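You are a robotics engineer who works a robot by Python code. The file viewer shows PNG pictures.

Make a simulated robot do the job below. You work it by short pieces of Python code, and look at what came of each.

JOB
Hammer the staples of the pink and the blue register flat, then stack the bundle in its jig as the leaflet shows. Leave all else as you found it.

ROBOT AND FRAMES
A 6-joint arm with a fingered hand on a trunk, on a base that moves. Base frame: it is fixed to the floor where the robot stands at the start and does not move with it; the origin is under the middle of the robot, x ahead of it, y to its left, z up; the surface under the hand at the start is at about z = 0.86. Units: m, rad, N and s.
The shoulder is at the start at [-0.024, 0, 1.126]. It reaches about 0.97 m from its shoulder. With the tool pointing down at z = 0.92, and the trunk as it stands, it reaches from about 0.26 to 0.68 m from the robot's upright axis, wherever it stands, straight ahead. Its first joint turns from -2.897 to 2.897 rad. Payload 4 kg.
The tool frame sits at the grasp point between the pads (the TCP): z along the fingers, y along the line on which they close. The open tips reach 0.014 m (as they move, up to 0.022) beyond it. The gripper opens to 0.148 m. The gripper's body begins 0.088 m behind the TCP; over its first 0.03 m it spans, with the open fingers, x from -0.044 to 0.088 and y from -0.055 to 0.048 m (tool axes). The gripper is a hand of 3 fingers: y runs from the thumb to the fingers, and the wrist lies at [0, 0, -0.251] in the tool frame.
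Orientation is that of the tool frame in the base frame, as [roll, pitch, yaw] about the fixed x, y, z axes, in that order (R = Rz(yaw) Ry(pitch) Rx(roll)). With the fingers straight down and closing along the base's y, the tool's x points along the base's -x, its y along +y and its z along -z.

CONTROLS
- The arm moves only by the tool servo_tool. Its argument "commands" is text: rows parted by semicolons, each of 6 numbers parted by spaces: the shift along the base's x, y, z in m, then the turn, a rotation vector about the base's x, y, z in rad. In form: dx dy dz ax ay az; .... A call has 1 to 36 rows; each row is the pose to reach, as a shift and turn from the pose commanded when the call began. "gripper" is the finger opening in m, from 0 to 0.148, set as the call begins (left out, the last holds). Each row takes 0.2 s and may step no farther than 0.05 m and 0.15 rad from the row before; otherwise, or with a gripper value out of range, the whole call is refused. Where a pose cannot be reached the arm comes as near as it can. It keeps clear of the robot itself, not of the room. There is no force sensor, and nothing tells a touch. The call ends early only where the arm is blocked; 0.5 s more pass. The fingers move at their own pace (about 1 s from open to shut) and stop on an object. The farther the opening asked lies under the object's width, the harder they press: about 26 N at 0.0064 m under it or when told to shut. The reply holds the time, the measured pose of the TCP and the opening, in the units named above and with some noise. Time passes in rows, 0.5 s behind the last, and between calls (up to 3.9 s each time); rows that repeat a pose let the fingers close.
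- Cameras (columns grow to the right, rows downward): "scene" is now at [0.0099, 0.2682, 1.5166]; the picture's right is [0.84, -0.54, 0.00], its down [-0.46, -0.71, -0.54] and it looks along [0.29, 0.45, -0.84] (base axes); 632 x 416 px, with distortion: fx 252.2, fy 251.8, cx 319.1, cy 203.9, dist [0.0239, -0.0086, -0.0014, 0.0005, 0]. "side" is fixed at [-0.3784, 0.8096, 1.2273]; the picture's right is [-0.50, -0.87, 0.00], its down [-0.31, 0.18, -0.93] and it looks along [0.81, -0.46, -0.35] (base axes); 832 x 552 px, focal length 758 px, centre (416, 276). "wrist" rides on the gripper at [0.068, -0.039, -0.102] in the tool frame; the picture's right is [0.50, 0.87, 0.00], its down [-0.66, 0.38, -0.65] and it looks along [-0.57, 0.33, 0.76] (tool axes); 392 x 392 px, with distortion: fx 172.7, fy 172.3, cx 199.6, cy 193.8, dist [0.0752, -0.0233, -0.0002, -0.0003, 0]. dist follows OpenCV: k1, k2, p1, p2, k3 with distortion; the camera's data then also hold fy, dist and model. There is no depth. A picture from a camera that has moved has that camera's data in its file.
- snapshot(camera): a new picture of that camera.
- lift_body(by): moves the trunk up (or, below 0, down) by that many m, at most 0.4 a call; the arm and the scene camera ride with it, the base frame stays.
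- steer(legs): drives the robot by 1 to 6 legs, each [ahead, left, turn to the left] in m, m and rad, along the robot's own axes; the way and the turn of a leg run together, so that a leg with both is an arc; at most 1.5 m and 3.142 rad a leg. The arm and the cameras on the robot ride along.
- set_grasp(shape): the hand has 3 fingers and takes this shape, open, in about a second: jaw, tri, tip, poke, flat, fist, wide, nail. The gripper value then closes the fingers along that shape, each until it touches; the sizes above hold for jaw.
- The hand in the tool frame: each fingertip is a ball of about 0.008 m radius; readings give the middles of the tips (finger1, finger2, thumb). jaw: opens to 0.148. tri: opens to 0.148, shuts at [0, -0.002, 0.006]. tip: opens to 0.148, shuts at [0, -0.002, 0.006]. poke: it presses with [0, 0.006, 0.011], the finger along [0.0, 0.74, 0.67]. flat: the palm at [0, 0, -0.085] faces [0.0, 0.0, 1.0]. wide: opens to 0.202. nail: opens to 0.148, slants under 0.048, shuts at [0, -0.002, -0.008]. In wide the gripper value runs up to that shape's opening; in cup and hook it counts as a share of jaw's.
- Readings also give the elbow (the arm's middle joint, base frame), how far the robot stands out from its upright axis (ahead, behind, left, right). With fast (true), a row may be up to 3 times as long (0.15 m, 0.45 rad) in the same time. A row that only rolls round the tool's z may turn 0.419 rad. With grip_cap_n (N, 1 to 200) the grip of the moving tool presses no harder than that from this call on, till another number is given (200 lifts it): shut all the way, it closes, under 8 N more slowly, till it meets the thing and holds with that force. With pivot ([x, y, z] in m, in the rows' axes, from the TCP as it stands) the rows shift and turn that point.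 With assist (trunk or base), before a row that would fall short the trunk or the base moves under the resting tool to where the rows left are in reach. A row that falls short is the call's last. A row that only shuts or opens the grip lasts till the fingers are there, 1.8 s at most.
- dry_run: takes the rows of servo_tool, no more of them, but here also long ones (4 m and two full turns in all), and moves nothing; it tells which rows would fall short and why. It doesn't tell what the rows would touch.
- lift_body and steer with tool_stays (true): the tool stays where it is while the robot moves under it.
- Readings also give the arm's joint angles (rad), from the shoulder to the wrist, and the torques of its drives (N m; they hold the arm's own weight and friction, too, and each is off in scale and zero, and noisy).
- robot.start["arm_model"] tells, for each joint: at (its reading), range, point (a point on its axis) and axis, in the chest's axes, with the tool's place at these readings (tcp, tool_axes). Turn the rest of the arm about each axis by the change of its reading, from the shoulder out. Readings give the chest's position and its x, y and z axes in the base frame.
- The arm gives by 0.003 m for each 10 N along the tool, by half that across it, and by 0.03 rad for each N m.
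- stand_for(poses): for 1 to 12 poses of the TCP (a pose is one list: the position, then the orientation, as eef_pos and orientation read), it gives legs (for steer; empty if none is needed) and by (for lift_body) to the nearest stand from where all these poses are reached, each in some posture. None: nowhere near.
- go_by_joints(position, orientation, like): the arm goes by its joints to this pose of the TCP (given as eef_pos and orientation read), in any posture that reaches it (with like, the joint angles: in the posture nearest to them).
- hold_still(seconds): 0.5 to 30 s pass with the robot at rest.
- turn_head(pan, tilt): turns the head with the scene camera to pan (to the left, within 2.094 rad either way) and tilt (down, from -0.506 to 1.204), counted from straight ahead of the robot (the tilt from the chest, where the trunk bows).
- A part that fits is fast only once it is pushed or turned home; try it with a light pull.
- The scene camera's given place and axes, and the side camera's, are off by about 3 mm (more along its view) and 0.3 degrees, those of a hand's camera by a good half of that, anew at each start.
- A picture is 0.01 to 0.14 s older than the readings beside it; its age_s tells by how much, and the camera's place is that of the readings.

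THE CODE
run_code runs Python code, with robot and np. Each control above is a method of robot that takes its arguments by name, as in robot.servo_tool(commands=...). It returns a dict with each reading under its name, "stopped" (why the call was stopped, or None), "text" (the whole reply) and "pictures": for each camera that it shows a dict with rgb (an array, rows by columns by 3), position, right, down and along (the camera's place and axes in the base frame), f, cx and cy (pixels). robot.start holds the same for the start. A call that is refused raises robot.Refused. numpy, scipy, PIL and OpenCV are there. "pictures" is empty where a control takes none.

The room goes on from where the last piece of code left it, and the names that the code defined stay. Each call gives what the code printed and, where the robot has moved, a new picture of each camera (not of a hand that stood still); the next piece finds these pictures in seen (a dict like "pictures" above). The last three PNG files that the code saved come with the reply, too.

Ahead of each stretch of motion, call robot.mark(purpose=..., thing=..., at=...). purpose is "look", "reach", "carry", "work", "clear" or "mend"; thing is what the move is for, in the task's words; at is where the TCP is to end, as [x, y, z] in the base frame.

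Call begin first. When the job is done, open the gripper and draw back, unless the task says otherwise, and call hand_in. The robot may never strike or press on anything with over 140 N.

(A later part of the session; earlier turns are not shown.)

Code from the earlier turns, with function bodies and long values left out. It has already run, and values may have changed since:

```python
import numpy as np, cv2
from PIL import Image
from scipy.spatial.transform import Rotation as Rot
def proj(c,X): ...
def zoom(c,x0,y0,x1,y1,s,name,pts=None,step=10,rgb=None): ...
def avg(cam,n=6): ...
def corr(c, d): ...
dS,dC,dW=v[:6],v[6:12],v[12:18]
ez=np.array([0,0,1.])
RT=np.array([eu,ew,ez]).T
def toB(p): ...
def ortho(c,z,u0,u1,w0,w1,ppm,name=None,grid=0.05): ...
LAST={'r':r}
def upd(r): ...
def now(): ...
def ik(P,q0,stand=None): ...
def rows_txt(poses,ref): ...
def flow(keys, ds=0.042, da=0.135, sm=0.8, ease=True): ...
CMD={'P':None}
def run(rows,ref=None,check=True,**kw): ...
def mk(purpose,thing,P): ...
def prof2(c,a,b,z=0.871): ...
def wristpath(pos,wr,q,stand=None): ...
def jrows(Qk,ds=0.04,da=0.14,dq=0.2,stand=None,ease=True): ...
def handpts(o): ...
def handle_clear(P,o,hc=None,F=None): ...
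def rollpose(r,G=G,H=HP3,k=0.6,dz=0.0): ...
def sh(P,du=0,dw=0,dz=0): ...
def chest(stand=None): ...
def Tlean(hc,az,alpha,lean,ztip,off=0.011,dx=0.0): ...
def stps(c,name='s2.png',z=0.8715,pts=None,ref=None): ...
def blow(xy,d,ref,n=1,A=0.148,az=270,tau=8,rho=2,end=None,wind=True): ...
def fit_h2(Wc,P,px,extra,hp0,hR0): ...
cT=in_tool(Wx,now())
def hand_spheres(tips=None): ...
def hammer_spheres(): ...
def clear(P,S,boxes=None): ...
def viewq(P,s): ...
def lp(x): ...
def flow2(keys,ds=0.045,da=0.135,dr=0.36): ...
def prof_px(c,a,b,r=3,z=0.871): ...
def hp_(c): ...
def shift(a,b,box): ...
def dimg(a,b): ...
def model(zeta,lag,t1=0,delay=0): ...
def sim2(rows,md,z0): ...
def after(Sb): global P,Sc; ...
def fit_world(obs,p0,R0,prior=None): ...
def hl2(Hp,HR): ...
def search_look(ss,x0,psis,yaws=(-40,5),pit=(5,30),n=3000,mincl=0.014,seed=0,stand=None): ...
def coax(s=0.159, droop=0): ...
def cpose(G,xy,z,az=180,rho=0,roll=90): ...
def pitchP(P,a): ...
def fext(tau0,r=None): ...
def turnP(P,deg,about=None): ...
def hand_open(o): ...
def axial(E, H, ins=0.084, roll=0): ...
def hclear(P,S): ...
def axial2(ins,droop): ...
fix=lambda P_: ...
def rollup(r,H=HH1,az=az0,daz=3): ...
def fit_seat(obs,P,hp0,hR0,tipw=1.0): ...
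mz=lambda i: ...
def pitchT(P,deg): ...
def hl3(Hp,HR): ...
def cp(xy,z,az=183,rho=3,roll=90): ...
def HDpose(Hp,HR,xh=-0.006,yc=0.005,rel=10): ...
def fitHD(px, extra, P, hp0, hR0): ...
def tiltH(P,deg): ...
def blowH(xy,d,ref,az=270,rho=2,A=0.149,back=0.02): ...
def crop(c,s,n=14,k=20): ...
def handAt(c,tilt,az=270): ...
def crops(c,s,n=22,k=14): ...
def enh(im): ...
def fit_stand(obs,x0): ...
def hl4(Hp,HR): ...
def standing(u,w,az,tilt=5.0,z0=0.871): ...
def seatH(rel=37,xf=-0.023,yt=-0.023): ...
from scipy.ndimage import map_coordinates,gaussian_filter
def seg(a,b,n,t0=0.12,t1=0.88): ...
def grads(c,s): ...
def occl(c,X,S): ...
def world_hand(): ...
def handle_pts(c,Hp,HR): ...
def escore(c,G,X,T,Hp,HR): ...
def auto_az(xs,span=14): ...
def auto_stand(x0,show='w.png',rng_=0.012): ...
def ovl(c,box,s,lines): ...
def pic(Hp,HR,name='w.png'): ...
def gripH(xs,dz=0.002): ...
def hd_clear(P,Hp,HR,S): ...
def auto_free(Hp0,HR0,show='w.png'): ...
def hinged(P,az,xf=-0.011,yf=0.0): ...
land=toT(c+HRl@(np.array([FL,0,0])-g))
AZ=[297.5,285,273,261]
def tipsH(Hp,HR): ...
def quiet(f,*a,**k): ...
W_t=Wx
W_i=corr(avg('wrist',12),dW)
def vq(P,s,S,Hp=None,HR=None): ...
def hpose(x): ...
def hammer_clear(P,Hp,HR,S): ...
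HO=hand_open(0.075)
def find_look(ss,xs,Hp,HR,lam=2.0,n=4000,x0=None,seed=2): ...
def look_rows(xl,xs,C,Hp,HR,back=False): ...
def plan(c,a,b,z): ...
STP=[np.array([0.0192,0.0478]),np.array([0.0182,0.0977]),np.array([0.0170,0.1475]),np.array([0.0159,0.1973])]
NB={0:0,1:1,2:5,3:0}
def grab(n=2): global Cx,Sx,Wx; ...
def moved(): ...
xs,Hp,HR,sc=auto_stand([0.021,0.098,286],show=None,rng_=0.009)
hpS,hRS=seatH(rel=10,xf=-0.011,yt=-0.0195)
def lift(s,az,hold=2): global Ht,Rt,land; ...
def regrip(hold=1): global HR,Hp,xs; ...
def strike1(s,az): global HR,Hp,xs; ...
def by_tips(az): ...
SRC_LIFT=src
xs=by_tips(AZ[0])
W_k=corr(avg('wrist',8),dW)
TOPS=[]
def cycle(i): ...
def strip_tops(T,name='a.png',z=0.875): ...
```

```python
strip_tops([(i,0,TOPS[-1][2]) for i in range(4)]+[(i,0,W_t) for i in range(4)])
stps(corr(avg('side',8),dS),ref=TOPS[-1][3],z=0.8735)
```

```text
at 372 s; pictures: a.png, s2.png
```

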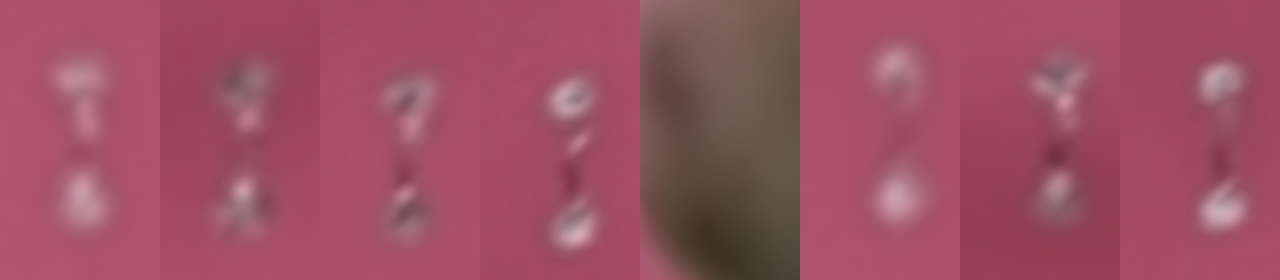

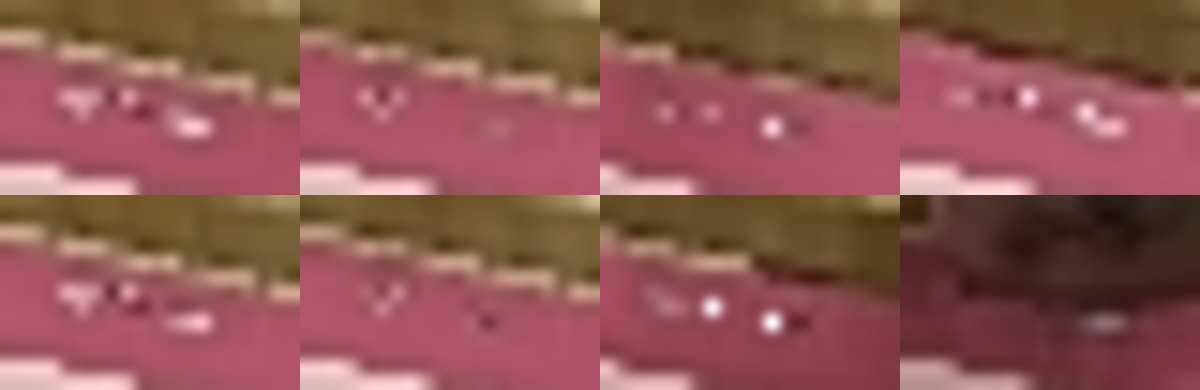

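```python
mk('work','hammer the staples of the pink register',gripH([STP[2][0],STP[2][1],AZ[2]]))
ZB=0.893
def cycle(i):
    regrip(); lift(STP[i],AZ[i]); TOPS.append((i,NB[i],Wx,Sx)); NB[i]+=1; strike1(STP[i],AZ[i])
cycle(2); cycle(2)
grab(); pic(Hp,HR); strip_tops([(i,0,TOPS[-1][2]) for i in range(4)]); print(NB,moved(),LAST['r']['time'])
def vq(P,s,S,Hp=None,HR=None,z=0.8755):
    X=toB(np.array([[s[0],s[1]-0.008,z],[s[0],s[1]+0.008,z],[s[0],s[1],z],[s[0],s[1],z+0.003]]))
    Y=(X-P[0])@P[1]
    if ((Y-cT['position'])@cT['along']).min()<0.03: return None
    uv=proj(cT,Y)
    if uv.min()<14 or uv.max()>378: return None
    S2=np.concatenate([np.linspace(S[6*k+i],S[6*k+i+1],3) for k in range(3) for i in range(5)]); S2[:,3]+=0.002
    if Hp is not None: S2=np.r_[S2,[np.r_[(Hp+HR[:,0]*x-P[0])@P[1],0.017] for x in np.linspace(-0.04,0.04,6)]]
    if occl(cT,Y,S2).any() or uv[:,1].max()>270: return None
    d=uv[1]-uv[0]; n=np.array([-d[1],d[0]])/np.linalg.norm(d)
    cam=P[0]+P[1]@cT['position']-X[2]; cam=RT.T@cam
    return abs((uv[3]-uv[2])@n),np.linalg.norm(d),np.degrees(np.arctan2(cam[2],abs(cam[0]))),uv[2]
def find_look(ss,xs,Hp,HR,lam=2.0,n=4000,x0=None,seed=2,rad=0.06):
    G=gripH(xs); rs=np.random.default_rng(seed); best=(-9,); x0=np.array([xs[0]+0.018,xs[1]+0.005,0.948,xs[2],48,-50.]) if x0 is None else np.array(x0,float)
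    for it in range(n):
        x=x0+rs.normal(size=6)*np.array([.015,.015,.01,15,10,10])*(1 if it<n*.5 else .2)
        P=hpose(x); v=[vq(P,s,HO,Hp,HR) for s in ss]
        if any(a is None or a[3].min()<30 or a[3].max()>362 for a in v): continue
        ang=Rot.from_matrix(P[1]@G[1].T).magnitude(); sc=min(a[0]-0.05*a[2] for a in v)-lam*ang
        if sc<=best[0] or np.linalg.norm(x[:2]-xs[:2])>rad or x[2]>0.99: continue
        if hammer_clear(P,Hp,HR,HO)<0.009 or clear(P,HO)[0][0]<0.016: continue
        q,e=ik(P,np.array(LAST['r']['joint angles']))
        if e>1e-3 or q[5]<0.25 or abs(q[6])>2.9: continue
        best=(round(sc,2),[np.round([*a[:3],*a[3]],1) for a in v],round(ang,2),x,q.round(2)); x0=x
    return best
Hp=Hp+ez*0.002
for sd in (1,2): print(find_look([STP[0],STP[1]],xs,Hp,HR,seed=sd,x0=[0.02,0.14,0.96,260,50,-50]))
```

```text
stand [  0.0246   0.0476 301.    ] sc 0.81 seat err [ 0.0026 -0.0043 -0.0025] z 0.9207
  top: g [-0.0127  0.0007 -0.0001] gap 0.0345 thumb -0.0125 az 274.0 err [-0.001  -0.0007]
  blow at [-0.0007 -0.0009] TCP-cmd [-0.0019 -0.0007 -0.0023] gap 0.0307 thumb -0.0110
stand [  0.0171   0.147  274.5   ] sc 0.76 seat err [0.0006 0.0014 0.0008] z 0.9197
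  top: g [-0.0137 -0.0018 -0.0006] gap 0.0334 thumb -0.0133 az 273.5 err [0.0026 0.0009]
  blow at [-0.0021  0.0005] TCP-cmd [0.0008 0.0029 0.0029] gap 0.0336 thumb -0.0116
{0: 7, 1: 7, 2: 7, 3: 0} [-0.341  0.082 -1.581  0.26 ] 381.7
(np.float64(3.92), [array([ 8.2, 33.9, 16.3, 34.2, 72.8]), array([  8. ,  30. ,  16.5, 124.3,  31.4])], 1.61, array([  0.00686828,   0.09931395,   0.97147679, 301.17769341,
        79.54622023, -34.89101173]), array([-0.23,  0.72,  0.  ,  2.16, -1.76,  1.43,  2.39]))
(np.float64(3.09), [array([ 6.9, 25.5, 18.4, 31.5, 33.5]), array([  7.7,  29.4,  18.5, 116. ,  33.6])], 1.44, array([  0.03267739,   0.14745908,   0.95656328, 290.19086173,
        55.51151497, -57.9936054 ]), array([-0.14,  0.9 ,  0.  ,  1.47, -1.15,  1.52,  1.44]))
at 382 s; pictures: scene, wrist, side, w.png, a.png
```

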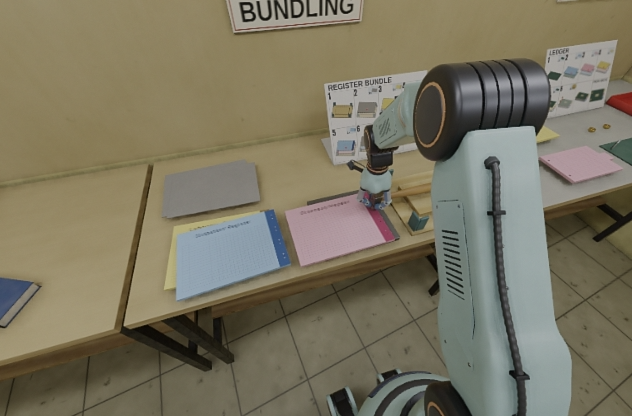

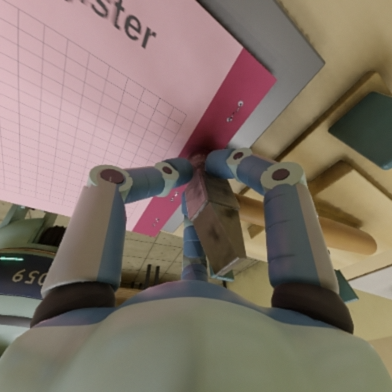

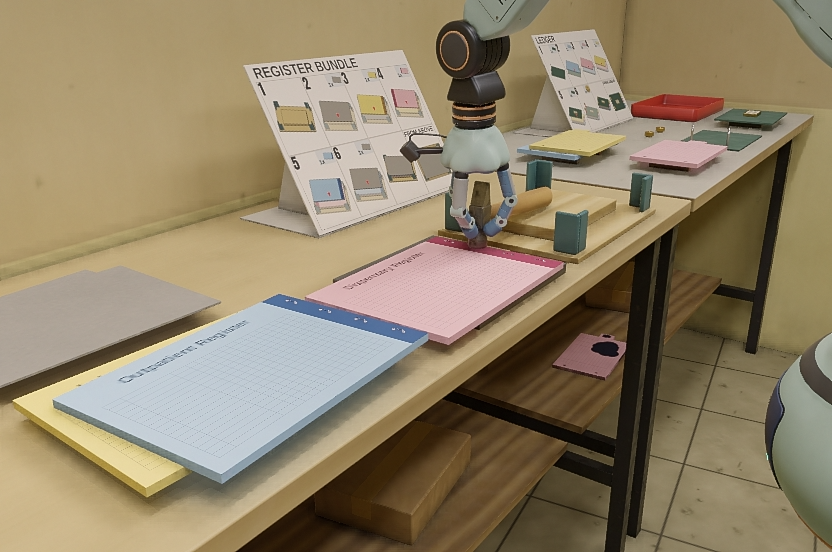

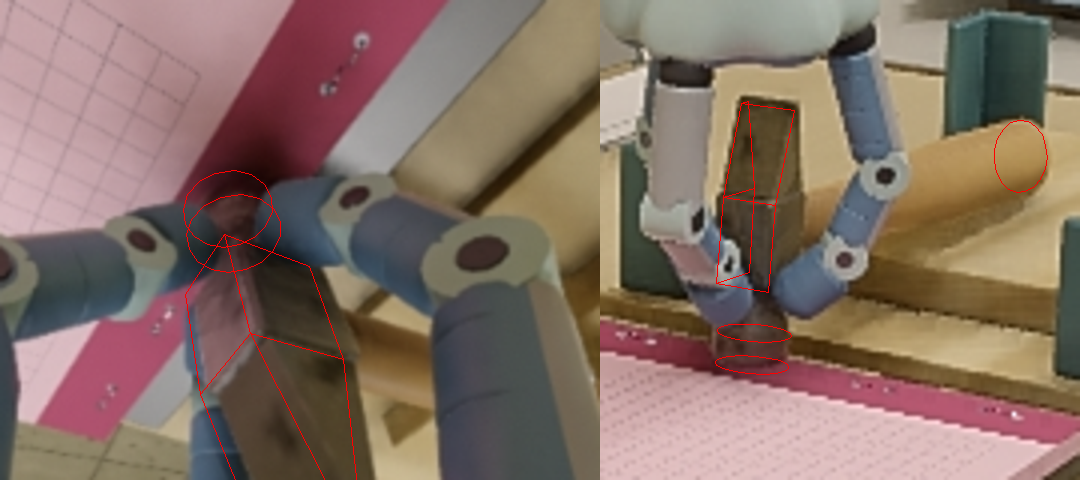

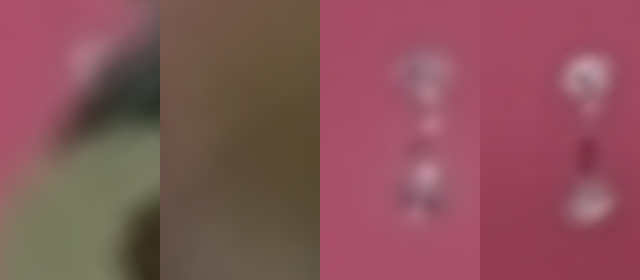

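```python
xs=xs+np.array([0.002,0.001,0]); Hp,HR=standing(*xs); Hp=Hp+ez*0.002
xl=np.array([0.034,0.1475,0.957,290.2,55.5,-58.]); C=CMD['P']
rows,keys=look_rows(xl,xs,C,Hp,HR); rows=[C]+rows
cl=[round(float(hammer_clear(p,Hp,HR,HO)),4) for p in rows]; print(len(rows),cl,min(clear(p,HO)[0] for p in rows),[vq(rows[-1],s,HO,Hp,HR) for s in STP])
if min(cl)>0.007:
    mk('look','staples of the pink register',rows[-1])
    r=run(rows,C,gripper=0.075)
    grab(); W_l=corr(avg('wrist',12),dW); zoom(W_l,0,0,392,130,4,'w.png',step=20); print(proj(W_l,toB(np.array([[s[0],s[1],0.8755] for s in STP]))))
```

```text
13 [0.0162, 0.0152, 0.017, 0.0153, 0.0131, 0.011, 0.0114, 0.0129, 0.0142, 0.0129, 0.0112, 0.0093, 0.0084] (0.0151, 'pink', 12) [(np.float64(6.989436109496602), np.float64(25.682121851188146), np.float64(18.77114083455482), array([28.79443467, 31.44819026])), (np.float64(7.796462527677862), np.float64(29.830158814256492), np.float64(18.93316860962889), array([114.21319207,  31.23780071])), None, (np.float64(9.194266322516976), np.float64(41.66452888887926), np.float64(19.316249885176568), array([330.91566548,  26.07427555]))]
t 385.7 stopped None | TCP [0.0283 0.1419 0.9529] z [ 0.939 -0.161 -0.304] y [0.287 0.853 0.436] | grip 0.0748 [[0.039, 0.0219, 0.0062], [-0.0387, 0.0233, 0.006], [-0.0007, -0.0461, 0.0054]]
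  base [-0.122 -0.365] 0.003 q [-0.138, 0.899, 0.0, 1.471, -1.155, 1.515, 1.447] tau [-0.01, -21.38, -0.22, -5.65, -0.68, 0.85, -0.08] chest z 1.1273
[[ 29.25088115  36.21874418]
 [114.4429256   36.92479713]
 [211.24174351  36.95522968]
 [326.37973919  33.71578222]]
at 386 s; pictures: scene, wrist, side, w.png
```

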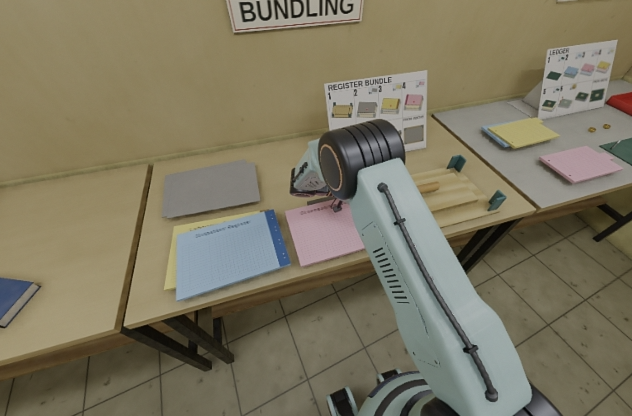

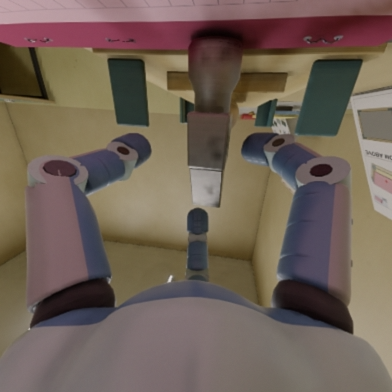

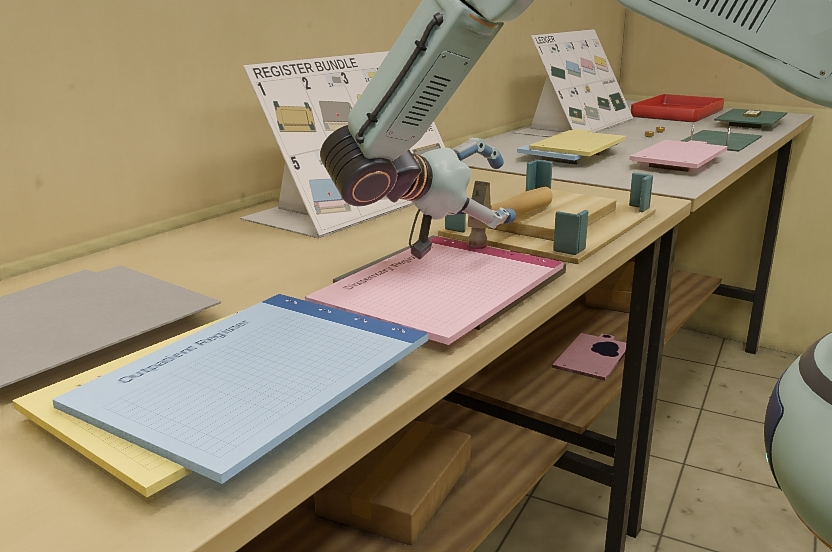

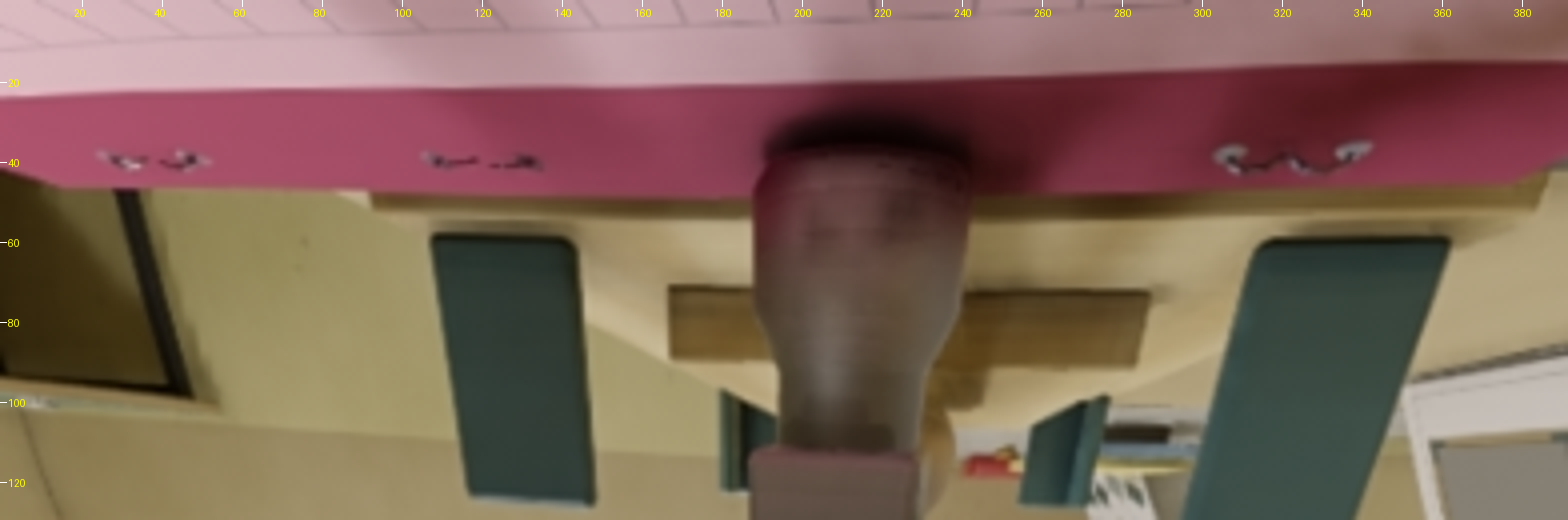

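```python
def enh2(im,v=140): return np.clip(im*(v/np.median(im[...,0])),0,255).astype('u1')
zz=0.877
A_=[enh2(prof2(W_l,(27.3,39.4),(48.8,40.0),zz)),enh2(prof2(W_l,(108.3,39.7),(132.5,40.2),zz)),enh2(prof2(W_l,(307.7,38.8),(338.2,37.5),zz))]
Image.fromarray(np.concatenate(A_,0)).resize((1000,1200)).save('p.png')
Image.fromarray(np.concatenate([np.array(Image.fromarray(W_l['rgb'][30:50,x:x+48]).resize((1056,440),Image.BICUBIC)) for x in (14,96,299)],0)).save('a.png')
```

```text
[0.0191 0.0527 0.877 ] 0.0126
[0.017  0.1013 0.877 ] 0.013
[0.0158 0.1963 0.877 ] 0.0119
at 386 s; pictures: p.png, a.png
```

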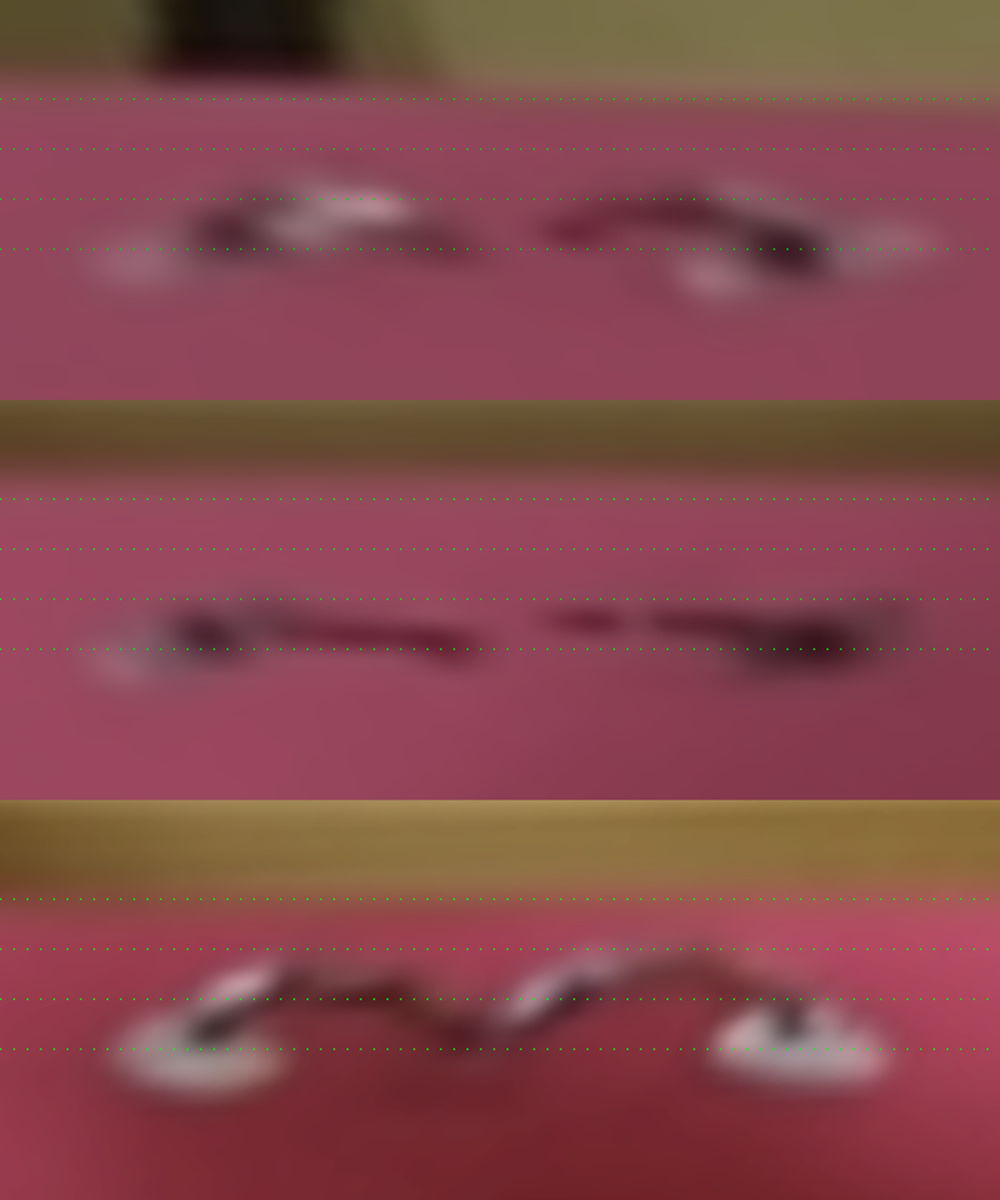

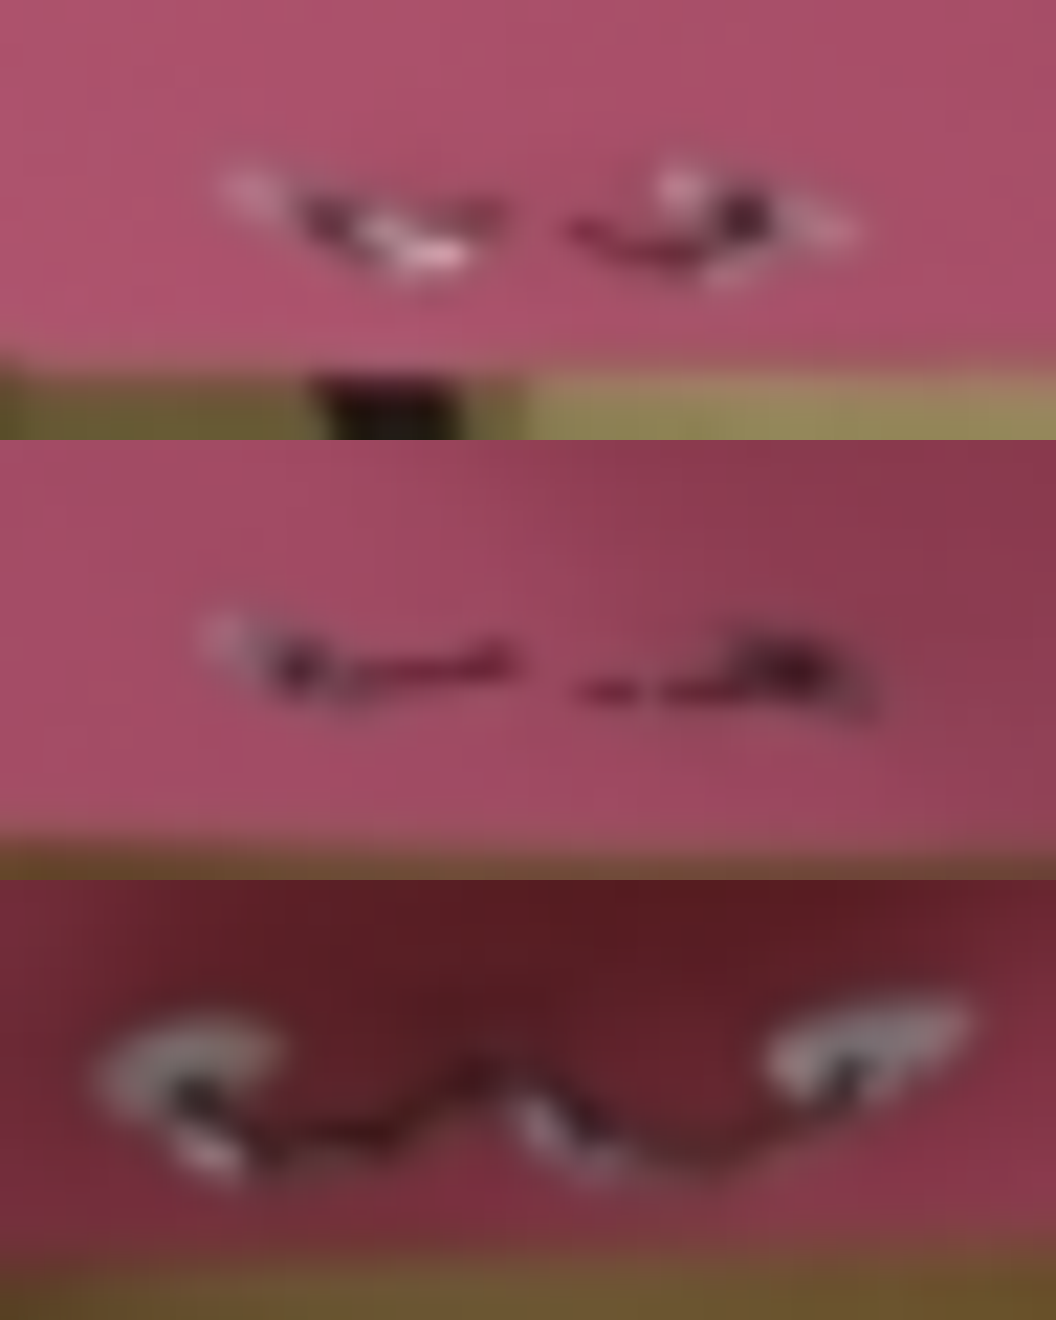

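```python
from scipy.signal import lfilter
def resp(z,tau,box,order):
    dt=0.001; t=np.arange(0,0.2*len(z)+0.8,dt); x=np.interp(t,np.arange(len(z))*0.2,z)-z[0]
    if box: x=lfilter(np.ones(int(box/dt))/int(box/dt),1,x)
    for _ in range(order): a=np.exp(-dt/tau); x=lfilter([1-a],[1,-a],x)
    return x+z[0]
def ev(z,zc,M):
    x=resp(z,*M); v=-np.gradient(x,0.001); i=np.argmax(x<zc); j=x.argmin(); k=np.argmax(x<0.9026)
    return 'v%.2f lo%.4f vs%.2f up%.4f'%(v[i] if i else 0,x[j],v[k] if k else 0,x[j:].max())
MS=[(0.045,0,2),(0.035,0.1,2),(0.06,0.1,1),(0.02,0.17,1)]
for M in MS: print(M,'cutT',(resp([.296,.148,0,.148,.296],*M).min()).round(4),'cutHD',resp([.298,.149,0,.08,.09],*M).min().round(4))
for nm,z in [('shallow',[1.0445,.895,.9055]),('.893',[1.0425,.893,.9055]),('deep',[1.037,.8875,.9035]),('first',[1.032,.8825,.8985]),('rev1',[1.0275,.878,.925,.9055]),('rev2',[1.0215,.872,.945,.9055]),('rev1 long',[1.07,1.0275,.878,.925,.9055]),('rev0',[1.0315,.882,.915,.9055])]:
    print(nm.ljust(10),' | '.join(ev(z,0.940,M) for M in MS))
```

```text
(0.045, 0, 2) cutT 0.035 cutHD 0.0276
(0.035, 0.1, 2) cutT 0.0325 cutHD 0.0246
(0.06, 0.1, 1) cutT 0.0358 cutHD 0.0279
(0.02, 0.17, 1) cutT 0.0332 cutHD 0.0235
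shallow    v0.60 lo0.9034 vs0.00 up0.9055 | v0.61 lo0.9021 vs0.04 up0.9055 | v0.58 lo0.9038 vs0.00 up0.9055 | v0.60 lo0.9001 vs0.15 up0.9055
.893       v0.62 lo0.9025 vs0.01 up0.9055 | v0.62 lo0.9010 vs0.09 up0.9055 | v0.60 lo0.9029 vs0.00 up0.9055 | v0.61 lo0.8988 vs0.19 up0.9055
deep       v0.66 lo0.8987 vs0.15 up0.9035 | v0.65 lo0.8970 vs0.21 up0.9035 | v0.63 lo0.8991 vs0.14 up0.9035 | v0.65 lo0.8946 vs0.28 up0.9035
first      v0.69 lo0.8937 vs0.25 up0.8985 | v0.67 lo0.8920 vs0.32 up0.8985 | v0.65 lo0.8941 vs0.26 up0.8985 | v0.68 lo0.8896 vs0.35 up0.8985
rev1       v0.70 lo0.8991 vs0.19 up0.9177 | v0.68 lo0.8965 vs0.29 up0.9183 | v0.66 lo0.8994 vs0.19 up0.9178 | v0.69 lo0.8944 vs0.31 up0.9188
rev2       v0.70 lo0.8982 vs0.25 up0.9320 | v0.69 lo0.8954 vs0.34 up0.9331 | v0.67 lo0.8984 vs0.26 up0.9321 | v0.71 lo0.8942 vs0.33 up0.9334
rev1 long  v0.71 lo0.8992 vs0.19 up0.9177 | v0.69 lo0.8965 vs0.29 up0.9183 | v0.67 lo0.8995 vs0.19 up0.9178 | v0.69 lo0.8944 vs0.31 up0.9188
rev0       v0.69 lo0.8994 vs0.16 up0.9108 | v0.67 lo0.8971 vs0.25 up0.9112 | v0.65 lo0.8998 vs0.15 up0.9109 | v0.67 lo0.8946 vs0.29 up0.9116
at 386 s; pictures: none, as the robot has not moved
```

```python
ZB=0.882; ZU=0.915; ZE=0.9055
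def strike1(s,az):
    global xs,Hp,HR
    C=CMD['P']; e=s-land[:2]
    b=sh(C,e[0],e[1],-np.sqrt(0.1495**2-e@e))
    rows=[b,sh(b,dz=ZU-b[0][2]),sh(b,dz=ZE-b[0][2])]
    r=upd(robot.servo_tool(commands=rows_txt(rows,C),fast=True)); CMD['P']=now() if r['stopped'] else rows[-1]
    xs=by_tips(az); Hp,HR=standing(*xs); t=np.array(LAST['r']['fingertips'])
    print('  blow at',(xs[:2]-s).round(4),'TCP z %.4f'%now()[0][2],'gap %.4f thumb %.4f'%(t[0,0]-t[1,0],t[2,1]),r['stopped'] or '')
    if not(0.028<t[0,0]-t[1,0]<0.038 and t[2,1]<-0.006 and t[0,1]<0.0095) or r['stopped']: grab(); pic(Hp,HR); raise RuntimeError('stand check')
def back_from_look():
    global xs,Hp,HR
    G=gripH(xs); C=CMD['P']
    rows=flow([C,keys[1],keys[0],G],ds=0.03,da=0.145,sm=0.5); assert min(hammer_clear(p,Hp,HR,HO) for p in rows)>0.006
    mk('reach','hammer',G); quiet(run,rows,C)
    grab(); xs,Hp,HR,sc=auto_stand(xs,rng_=0.006,show=None); P=now(); e=P[1].T@(Hp-P[0])-hpS; print(e.round(4),moved())
    assert np.abs(e).max()<0.0055
back_from_look()
AZ[3]=263.
mk('work','hammer the staples of the pink register',gripH([*STP[3],AZ[3]]))
lift(STP[3],AZ[3],3); TOPS.append((3,0,Wx,Sx)); NB[3]+=1; strike1(STP[3],AZ[3])
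cycle(3)
grab(); pic(Hp,HR); print(NB,moved(),LAST['r']['time'])
```

```text
stand u 0.0169 w 0.1494 az 272.0 (0.49) dz 2.19 roll -0.7 score 0.77 n 75
[ 0.0006  0.0006 -0.0035] [-0.428  0.077 -1.557  0.204]
  top: g [-0.0119 -0.0003  0.001 ] gap 0.0348 thumb -0.0131 az 262.7 err [-0.0006 -0.001 ]
  blow at [-0.0008 -0.0005] TCP z 0.9052 gap 0.0310 thumb -0.0119 
stand [  0.0136   0.1973 263.    ] sc 0.71 seat err [-0.0004  0.0004 -0.002 ] z 0.9204
  top: g [-0.0113  0.0004 -0.0015] gap 0.0333 thumb -0.0130 az 262.8 err [ 0.0003 -0.001 ]
  blow at [0.0022 0.0011] TCP z 0.9045 gap 0.0312 thumb -0.0107 stopped in row 3: the arm was blocked; the commanded pose is now the measured one
Traceback (most recent call last):
  File "code257", line 22, in <module>
    cycle(3)
    ~~~~~^^^
  File "code253", line 4, in cycle
    regrip(); lift(STP[i],AZ[i]); TOPS.append((i,NB[i],Wx,Sx)); NB[i]+=1; strike1(STP[i],AZ[i])
                                                                          ~~~~~~~^^^^^^^^^^^^^^
  File "code257", line 10, in strike1
    if not(0.028<t[0,0]-t[1,0]<0.038 and t[2,1]<-0.006 and t[0,1]<0.0095) or r['stopped']: grab(); pic(Hp,HR); raise RuntimeError('stand check')
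                                                                                                               ^^^^^^^^^^^^^^^^^^^^^^^^^^^^^^^^^
RuntimeError: stand check
at 398 s; pictures: scene, wrist, side, w.png
```

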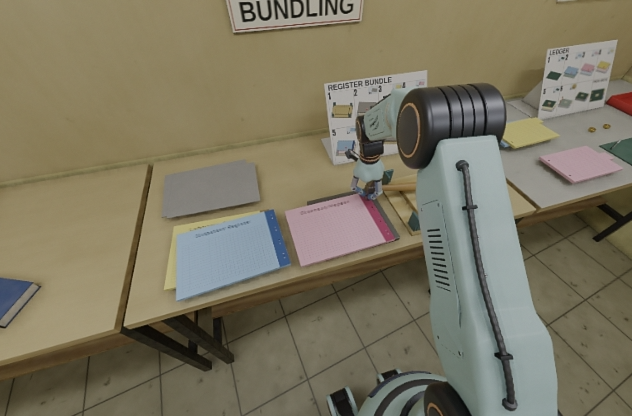

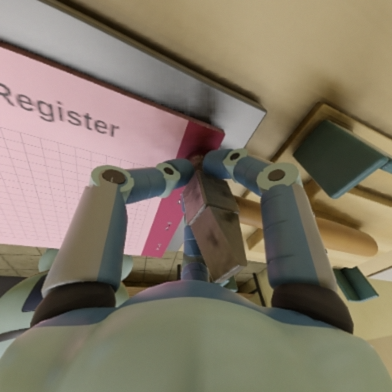

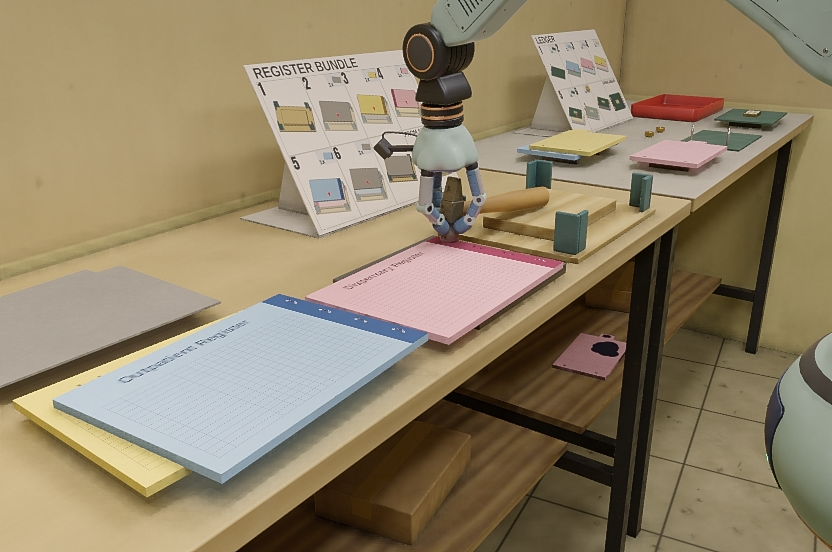

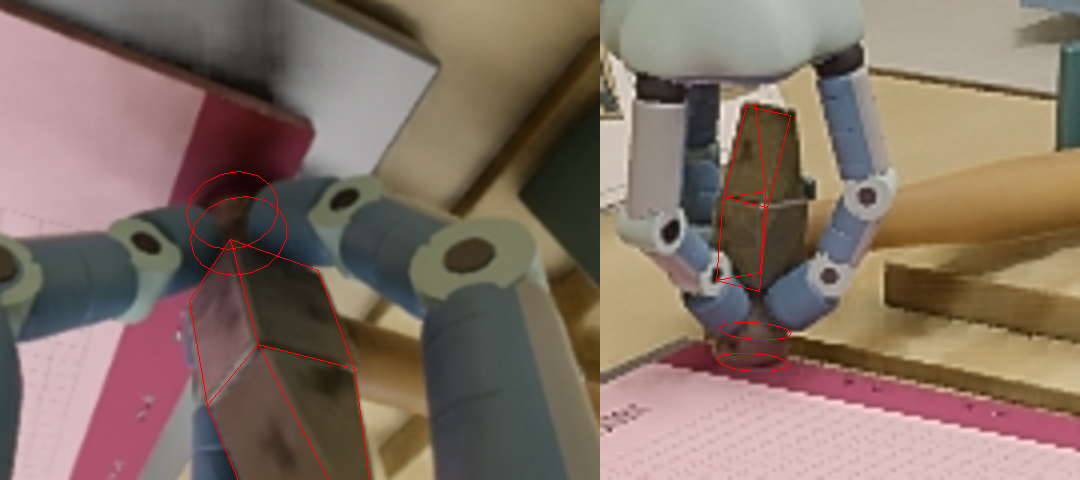

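```python
hpS,hRS=seatH(rel=10,xf=-0.0155,yt=-0.0195)
ZB=0.888; ZU=0.912
SRC_LIFT=SRC_LIFT.replace('-0.020<g[0]','-0.024<g[0]'); exec(compile(SRC_LIFT,'lift2','exec'))
for k in range(3): cycle(3)
grab(); pic(Hp,HR); strip_tops(TOPS[-5:]+[(2,0,TOPS[-1][2])]); print(NB,moved(),LAST['r']['time'])
```

```text
stand [  0.0166   0.1979 263.5   ] sc 0.72 seat err [-0.0012 -0.0023 -0.0017] z 0.9194
  top: g [-0.0167 -0.0017 -0.001 ] gap 0.0342 thumb -0.0123 az 262.9 err [ 0.0014 -0.0012]
  blow at [-0.0046  0.0003] TCP z 0.9054 gap 0.0299 thumb -0.0104 
stand [  0.0132   0.198  263.25  ] sc 0.72 seat err [ 0.0014  0.0029 -0.0018] z 0.9204
  top: g [-0.0151 -0.0009 -0.0011] gap 0.0343 thumb -0.0118 az 262.6 err [ 0.0012 -0.0002]
  blow at [-0.0013 -0.0035] TCP z 0.9035 gap 0.0312 thumb -0.0116 
stand [  0.016    0.1936 264.75  ] sc 0.73 seat err [ 0.0039  0.0017 -0.0014] z 0.9201
  top: g [-0.0165 -0.0002 -0.0018] gap 0.0355 thumb -0.0130 az 263.0 err [ 0.0011 -0.0022]
  blow at [-0.0017  0.0005] TCP z 0.9034 gap 0.0308 thumb -0.0107 
{0: 7, 1: 7, 2: 7, 3: 5} [-0.71   0.118 -1.082 -0.116] 413.3
at 413 s; pictures: scene, wrist, side, w.png, a.png
```

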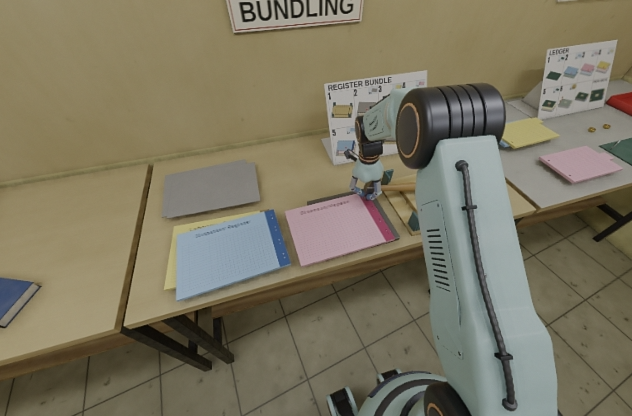

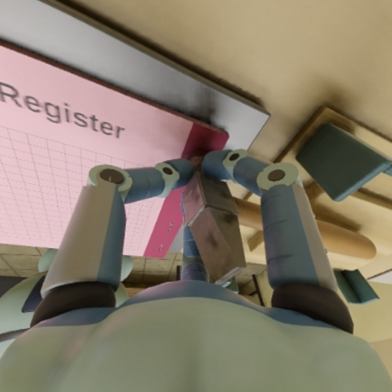

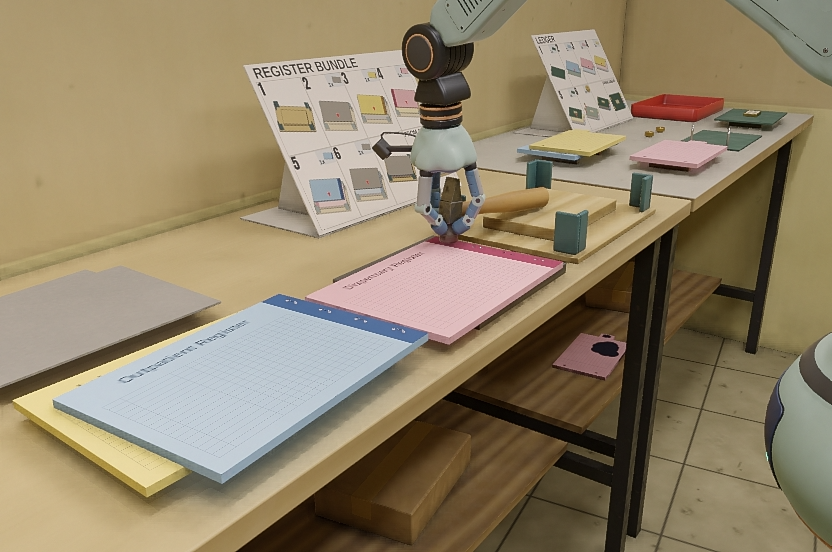

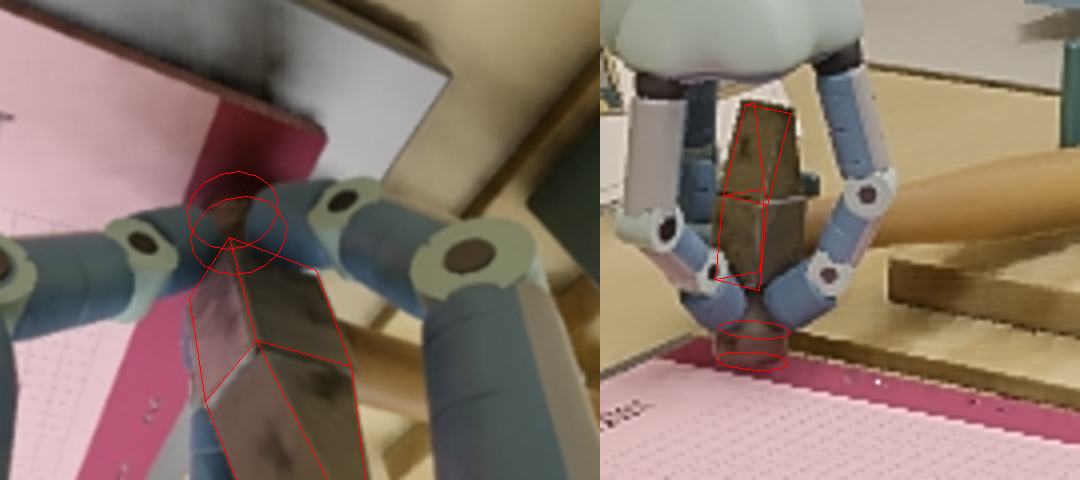

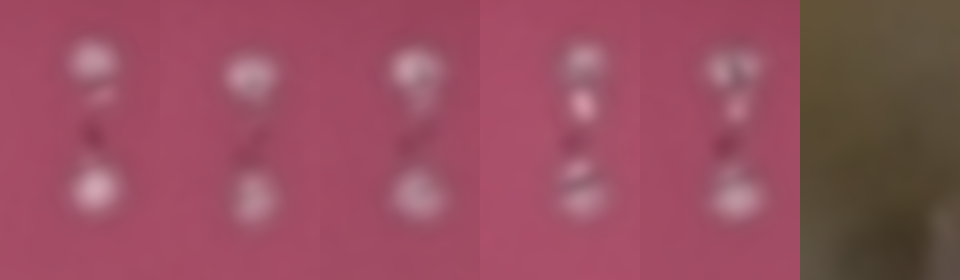

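```python
def pale(c,s,z=0.875,chan=(1,0)):
    us=np.arange(-0.008,0.0081,0.0002); ws=np.arange(-0.014,0.0141,0.0002); U,Wv=np.meshgrid(us,ws)
    uv=proj(c,toB(np.c_[U.ravel()+s[0],Wv.ravel()+s[1],np.full(U.size,z)]))-.5
    a=np.array([map_coordinates(c['rgb'][...,k].astype(float),[uv[:,1],uv[:,0]],order=3).reshape(U.shape) for k in range(3)])
    a=(a/255).clip(0.01,1)**2.2; bg=np.median(a.reshape(3,-1),1); a=a/bg[chan[1]]; bg=bg/bg[chan[1]]
    g=gaussian_filter(a[chan[0]]/a[chan[1]],4); d=32
    m=np.minimum(g[2*d:],g[:-2*d]); m[:, :12]=0; m[:,-12:]=0; i,j=np.unravel_index(m.argmax(),m.shape); i+=d
    out=[]
    for sg in (-1,1):
        k=((U-us[j])**2+(Wv-ws[i]-sg*0.0064)**2<0.0032**2)&(sg*(Wv-ws[i])>0.0058)
        out.append((a[chan[0]][k]-bg[chan[0]]).sum()*0.04)
    return np.round(out,2),np.round([us[j],ws[i]],4)
for t in TOPS: print(t[0],t[1],*pale(t[2],STP[t[0]]))
for i in range(4): print('from s0 top',i,*pale(TOPS[4][2],STP[i]))
for i in (1,2,3): print('W_t',i,*pale(W_t,STP[i]))
for i in (1,2): print('W_k',i,*pale(W_k,STP[i]))
```

```text
0 2 [6.51 2.43] [0.0014 0.0018]
0 3 [4.35 4.85] [0.0008 0.    ]
0 4 [2.81 2.09] [-0.0002 -0.0004]
0 5 [3.93 2.85] [0.0006 0.    ]
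0 6 [3.64 3.65] [-0.     -0.0004]
2 5 [3.16 3.05] [ 0.001  -0.0006]
2 6 [1.46 1.72] [0.0024 0.0012]
3 0 [5.78 4.3 ] [0.0014 0.0014]
3 1 [3.93 3.74] [0.0014 0.0006]
3 2 [4.81 4.41] [0.0016 0.001 ]
3 3 [3.18 3.25] [0.0022 0.0008]
3 4 [5.22 3.39] [0.001  0.0008]
from s0 top 0 [3.64 3.65] [-0.     -0.0004]
from s0 top 1 [2.92 1.8 ] [ 0.0006 -0.0008]
from s0 top 2 [1.47 2.23] [ 0.0008 -0.0016]
from s0 top 3 [4.64 5.23] [ 0.0012 -0.0026]
W_t 1 [5.59 3.27] [0.0016 0.001 ]
W_t 2 [1.93 3.1 ] [0.002  0.0004]
W_t 3 [6.88 4.95] [ 0.0018 -0.0006]
W_k 1 [-0.04  0.39] [-0.0002 -0.0024]
W_k 2 [2.03 1.84] [-0.0002 -0.004 ]
at 413 s; pictures: none, as the robot has not moved
```

```python
STP[3]=np.array([0.019,0.198]); STP[2]=np.array([0.0185,0.1478])
for k in range(2): cycle(3)
mk('work','hammer the staples of the pink register',gripH([*STP[0],AZ[0]]))
cycle(0)
grab(); pic(Hp,HR); strip_tops(TOPS[-3:]+[(i,0,TOPS[-1][2]) for i in (1,2,3)]); print(NB,moved(),LAST['r']['time'])
for t in TOPS[-3:]: print(t[0],t[1],*pale(t[2],STP[t[0]]))
for i in range(4): print('from s0 top',i,*pale(TOPS[-1][2],STP[i]))
```

```text
stand [  0.0157   0.1983 263.5   ] sc 0.70 seat err [ 0.0031  0.0022 -0.006 ] z 0.9205
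stand [  0.0149   0.1979 263.5   ] sc 0.72 seat err [ 0.0006 -0.0008 -0.0032] z 0.9198
  top: g [-0.0134 -0.0015  0.0002] gap 0.0344 thumb -0.0120 az 262.3 err [0.0006 0.0001]
  blow at [ 0.0016 -0.0014] TCP z 0.9040 gap 0.0310 thumb -0.0091 
stand [  0.0215   0.1977 263.    ] sc 0.73 seat err [ 0.0012  0.0003 -0.0005] z 0.9200
  top: g [-0.0166  0.0004  0.0002] gap 0.0348 thumb -0.0130 az 262.3 err [-0.0007  0.    ]
  blow at [ 0.0005 -0.0009] TCP z 0.9043 gap 0.0310 thumb -0.0107 
stand [  0.0193   0.1984 264.    ] sc 0.74 seat err [ 0.0001 -0.0013 -0.0017] z 0.9194
  top: g [-0.0159  0.002   0.0024] gap 0.0351 thumb -0.0146 az 299.3 err [-0.0028  0.0027]
  blow at [ 0.0007 -0.0021] TCP z 0.9041 gap 0.0305 thumb -0.0111 
{0: 8, 1: 7, 2: 7, 3: 7} [-0.921  0.058 -0.901 -0.397] 430.0
3 5 [2.68 1.76] [-0.0008  0.0004]
3 6 [2.42 1.63] [-0.002  -0.0002]
0 7 [2.4 1.5] [0.0038 0.002 ]
from s0 top 0 [2.4 1.5] [0.0038 0.002 ]
from s0 top 1 [2.46 1.53] [0.0034 0.002 ]
from s0 top 2 [2.22 0.17] [0.0016 0.0002]
from s0 top 3 [1.1  0.52] [0.001  0.0002]
at 430 s; pictures: scene, wrist, side, w.png, a.png
```

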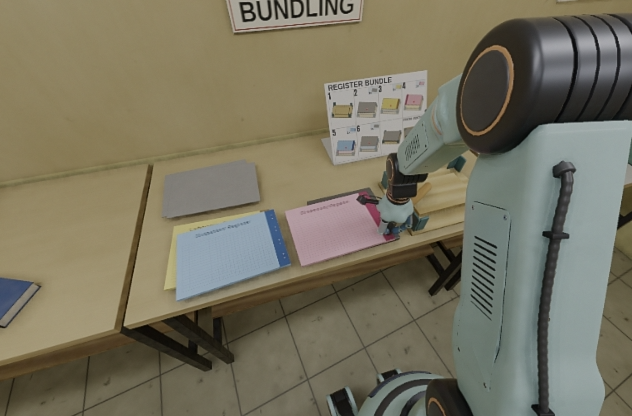

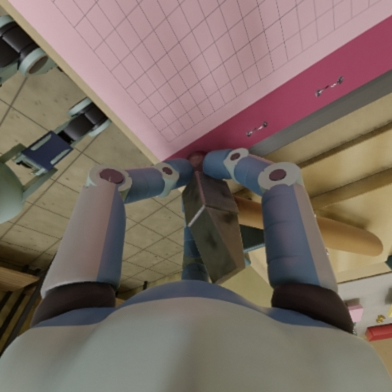

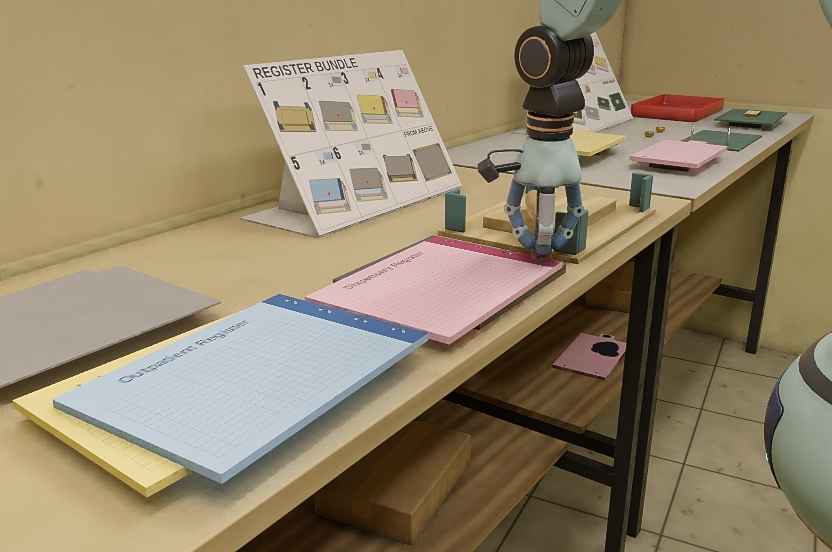

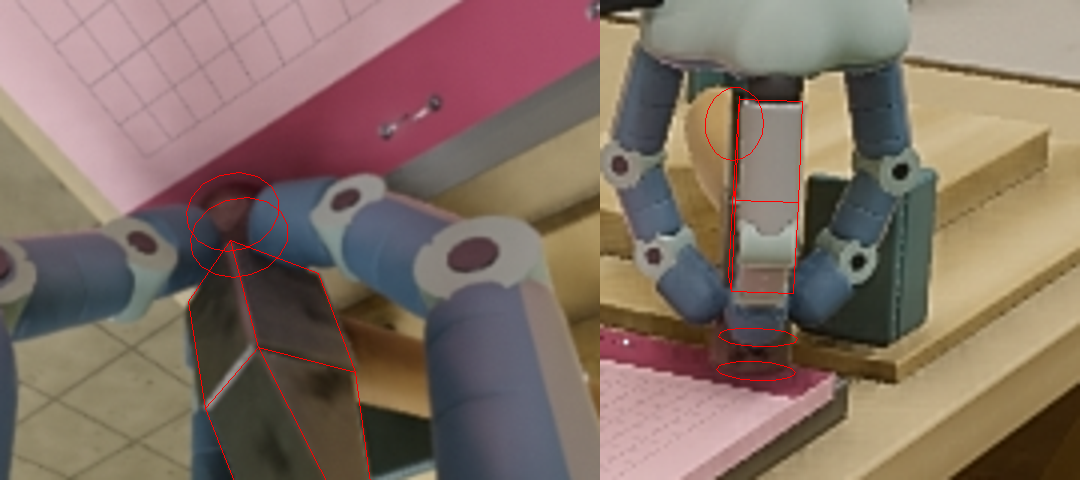

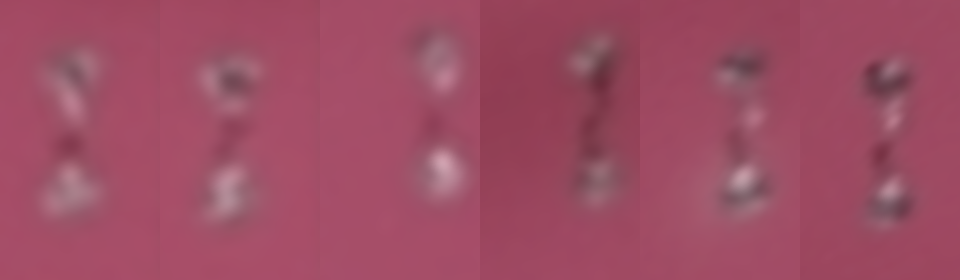

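```python
STP[0]=np.array([0.0215,0.0488]); STP[1]=np.array([0.0203,0.0985])
cycle(0); cycle(0)
mk('work','hammer the staples of the pink register',gripH([*STP[1],AZ[1]])); cycle(1)
grab(); W_k=corr(avg('wrist',8),dW)
mk('work','hammer the staples of the pink register',gripH([*STP[2],AZ[2]])); cycle(2)
grab(); pic(Hp,HR); strip_tops(TOPS[-4:]+[(i,0,TOPS[-3][2]) for i in (1,2,3)]); print(NB,moved(),LAST['r']['time'])
for t in TOPS[-4:]: print(t[0],t[1],*pale(t[2],STP[t[0]]))
```

```text
stand [  0.0191   0.0449 301.    ] sc 0.78 seat err [-0.     -0.0001 -0.003 ] z 0.9204
  top: g [-0.0142  0.0046  0.0028] gap 0.0348 thumb -0.0124 az 299.4 err [-0.0061  0.0008]
  blow at [ 0.0072 -0.0012] TCP z 0.9038 gap 0.0314 thumb -0.0098 
stand [  0.0254   0.0473 302.    ] sc 0.77 seat err [ 0.0016 -0.0024 -0.0019] z 0.9205
  top: g [-0.0183  0.0023 -0.0001] gap 0.0342 thumb -0.0126 az 301.2 err [-0.0017 -0.0019]
  blow at [ 0.006  -0.0023] TCP z 0.9035 gap 0.0311 thumb -0.0100 
stand [  0.0247   0.0474 302.    ] sc 0.79 seat err [ 0.0013 -0.0012 -0.0027] z 0.9206
  top: g [-0.0183  0.0006  0.0006] gap 0.0338 thumb -0.0133 az 286.8 err [ 0.0011 -0.0004]
  blow at [0.002  0.0015] TCP z 0.9059 gap 0.0295 thumb -0.0102 
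stand [  0.0226   0.0998 285.5   ] sc 0.74 seat err [-0.001  -0.0022 -0.0013] z 0.9204
  top: g [-0.0168  0.0018 -0.0021] gap 0.0340 thumb -0.0130 az 272.9 err [-0.0025 -0.    ]
  blow at [ 0.0023 -0.0016] TCP z 0.9049 gap 0.0301 thumb -0.0094 
{0: 10, 1: 8, 2: 8, 3: 7} [-1.104 -0.024 -0.768 -0.675] 450.6
0 8 [2.92 2.  ] [0.0006 0.0012]
0 9 [2.39 0.46] [-0.0002  0.0002]
1 7 [ 0.66 -0.31] [-0.0002  0.0008]
2 7 [2.19 1.57] [-0.0012  0.0016]
at 451 s; pictures: scene, wrist, side, w.png, a.png
```

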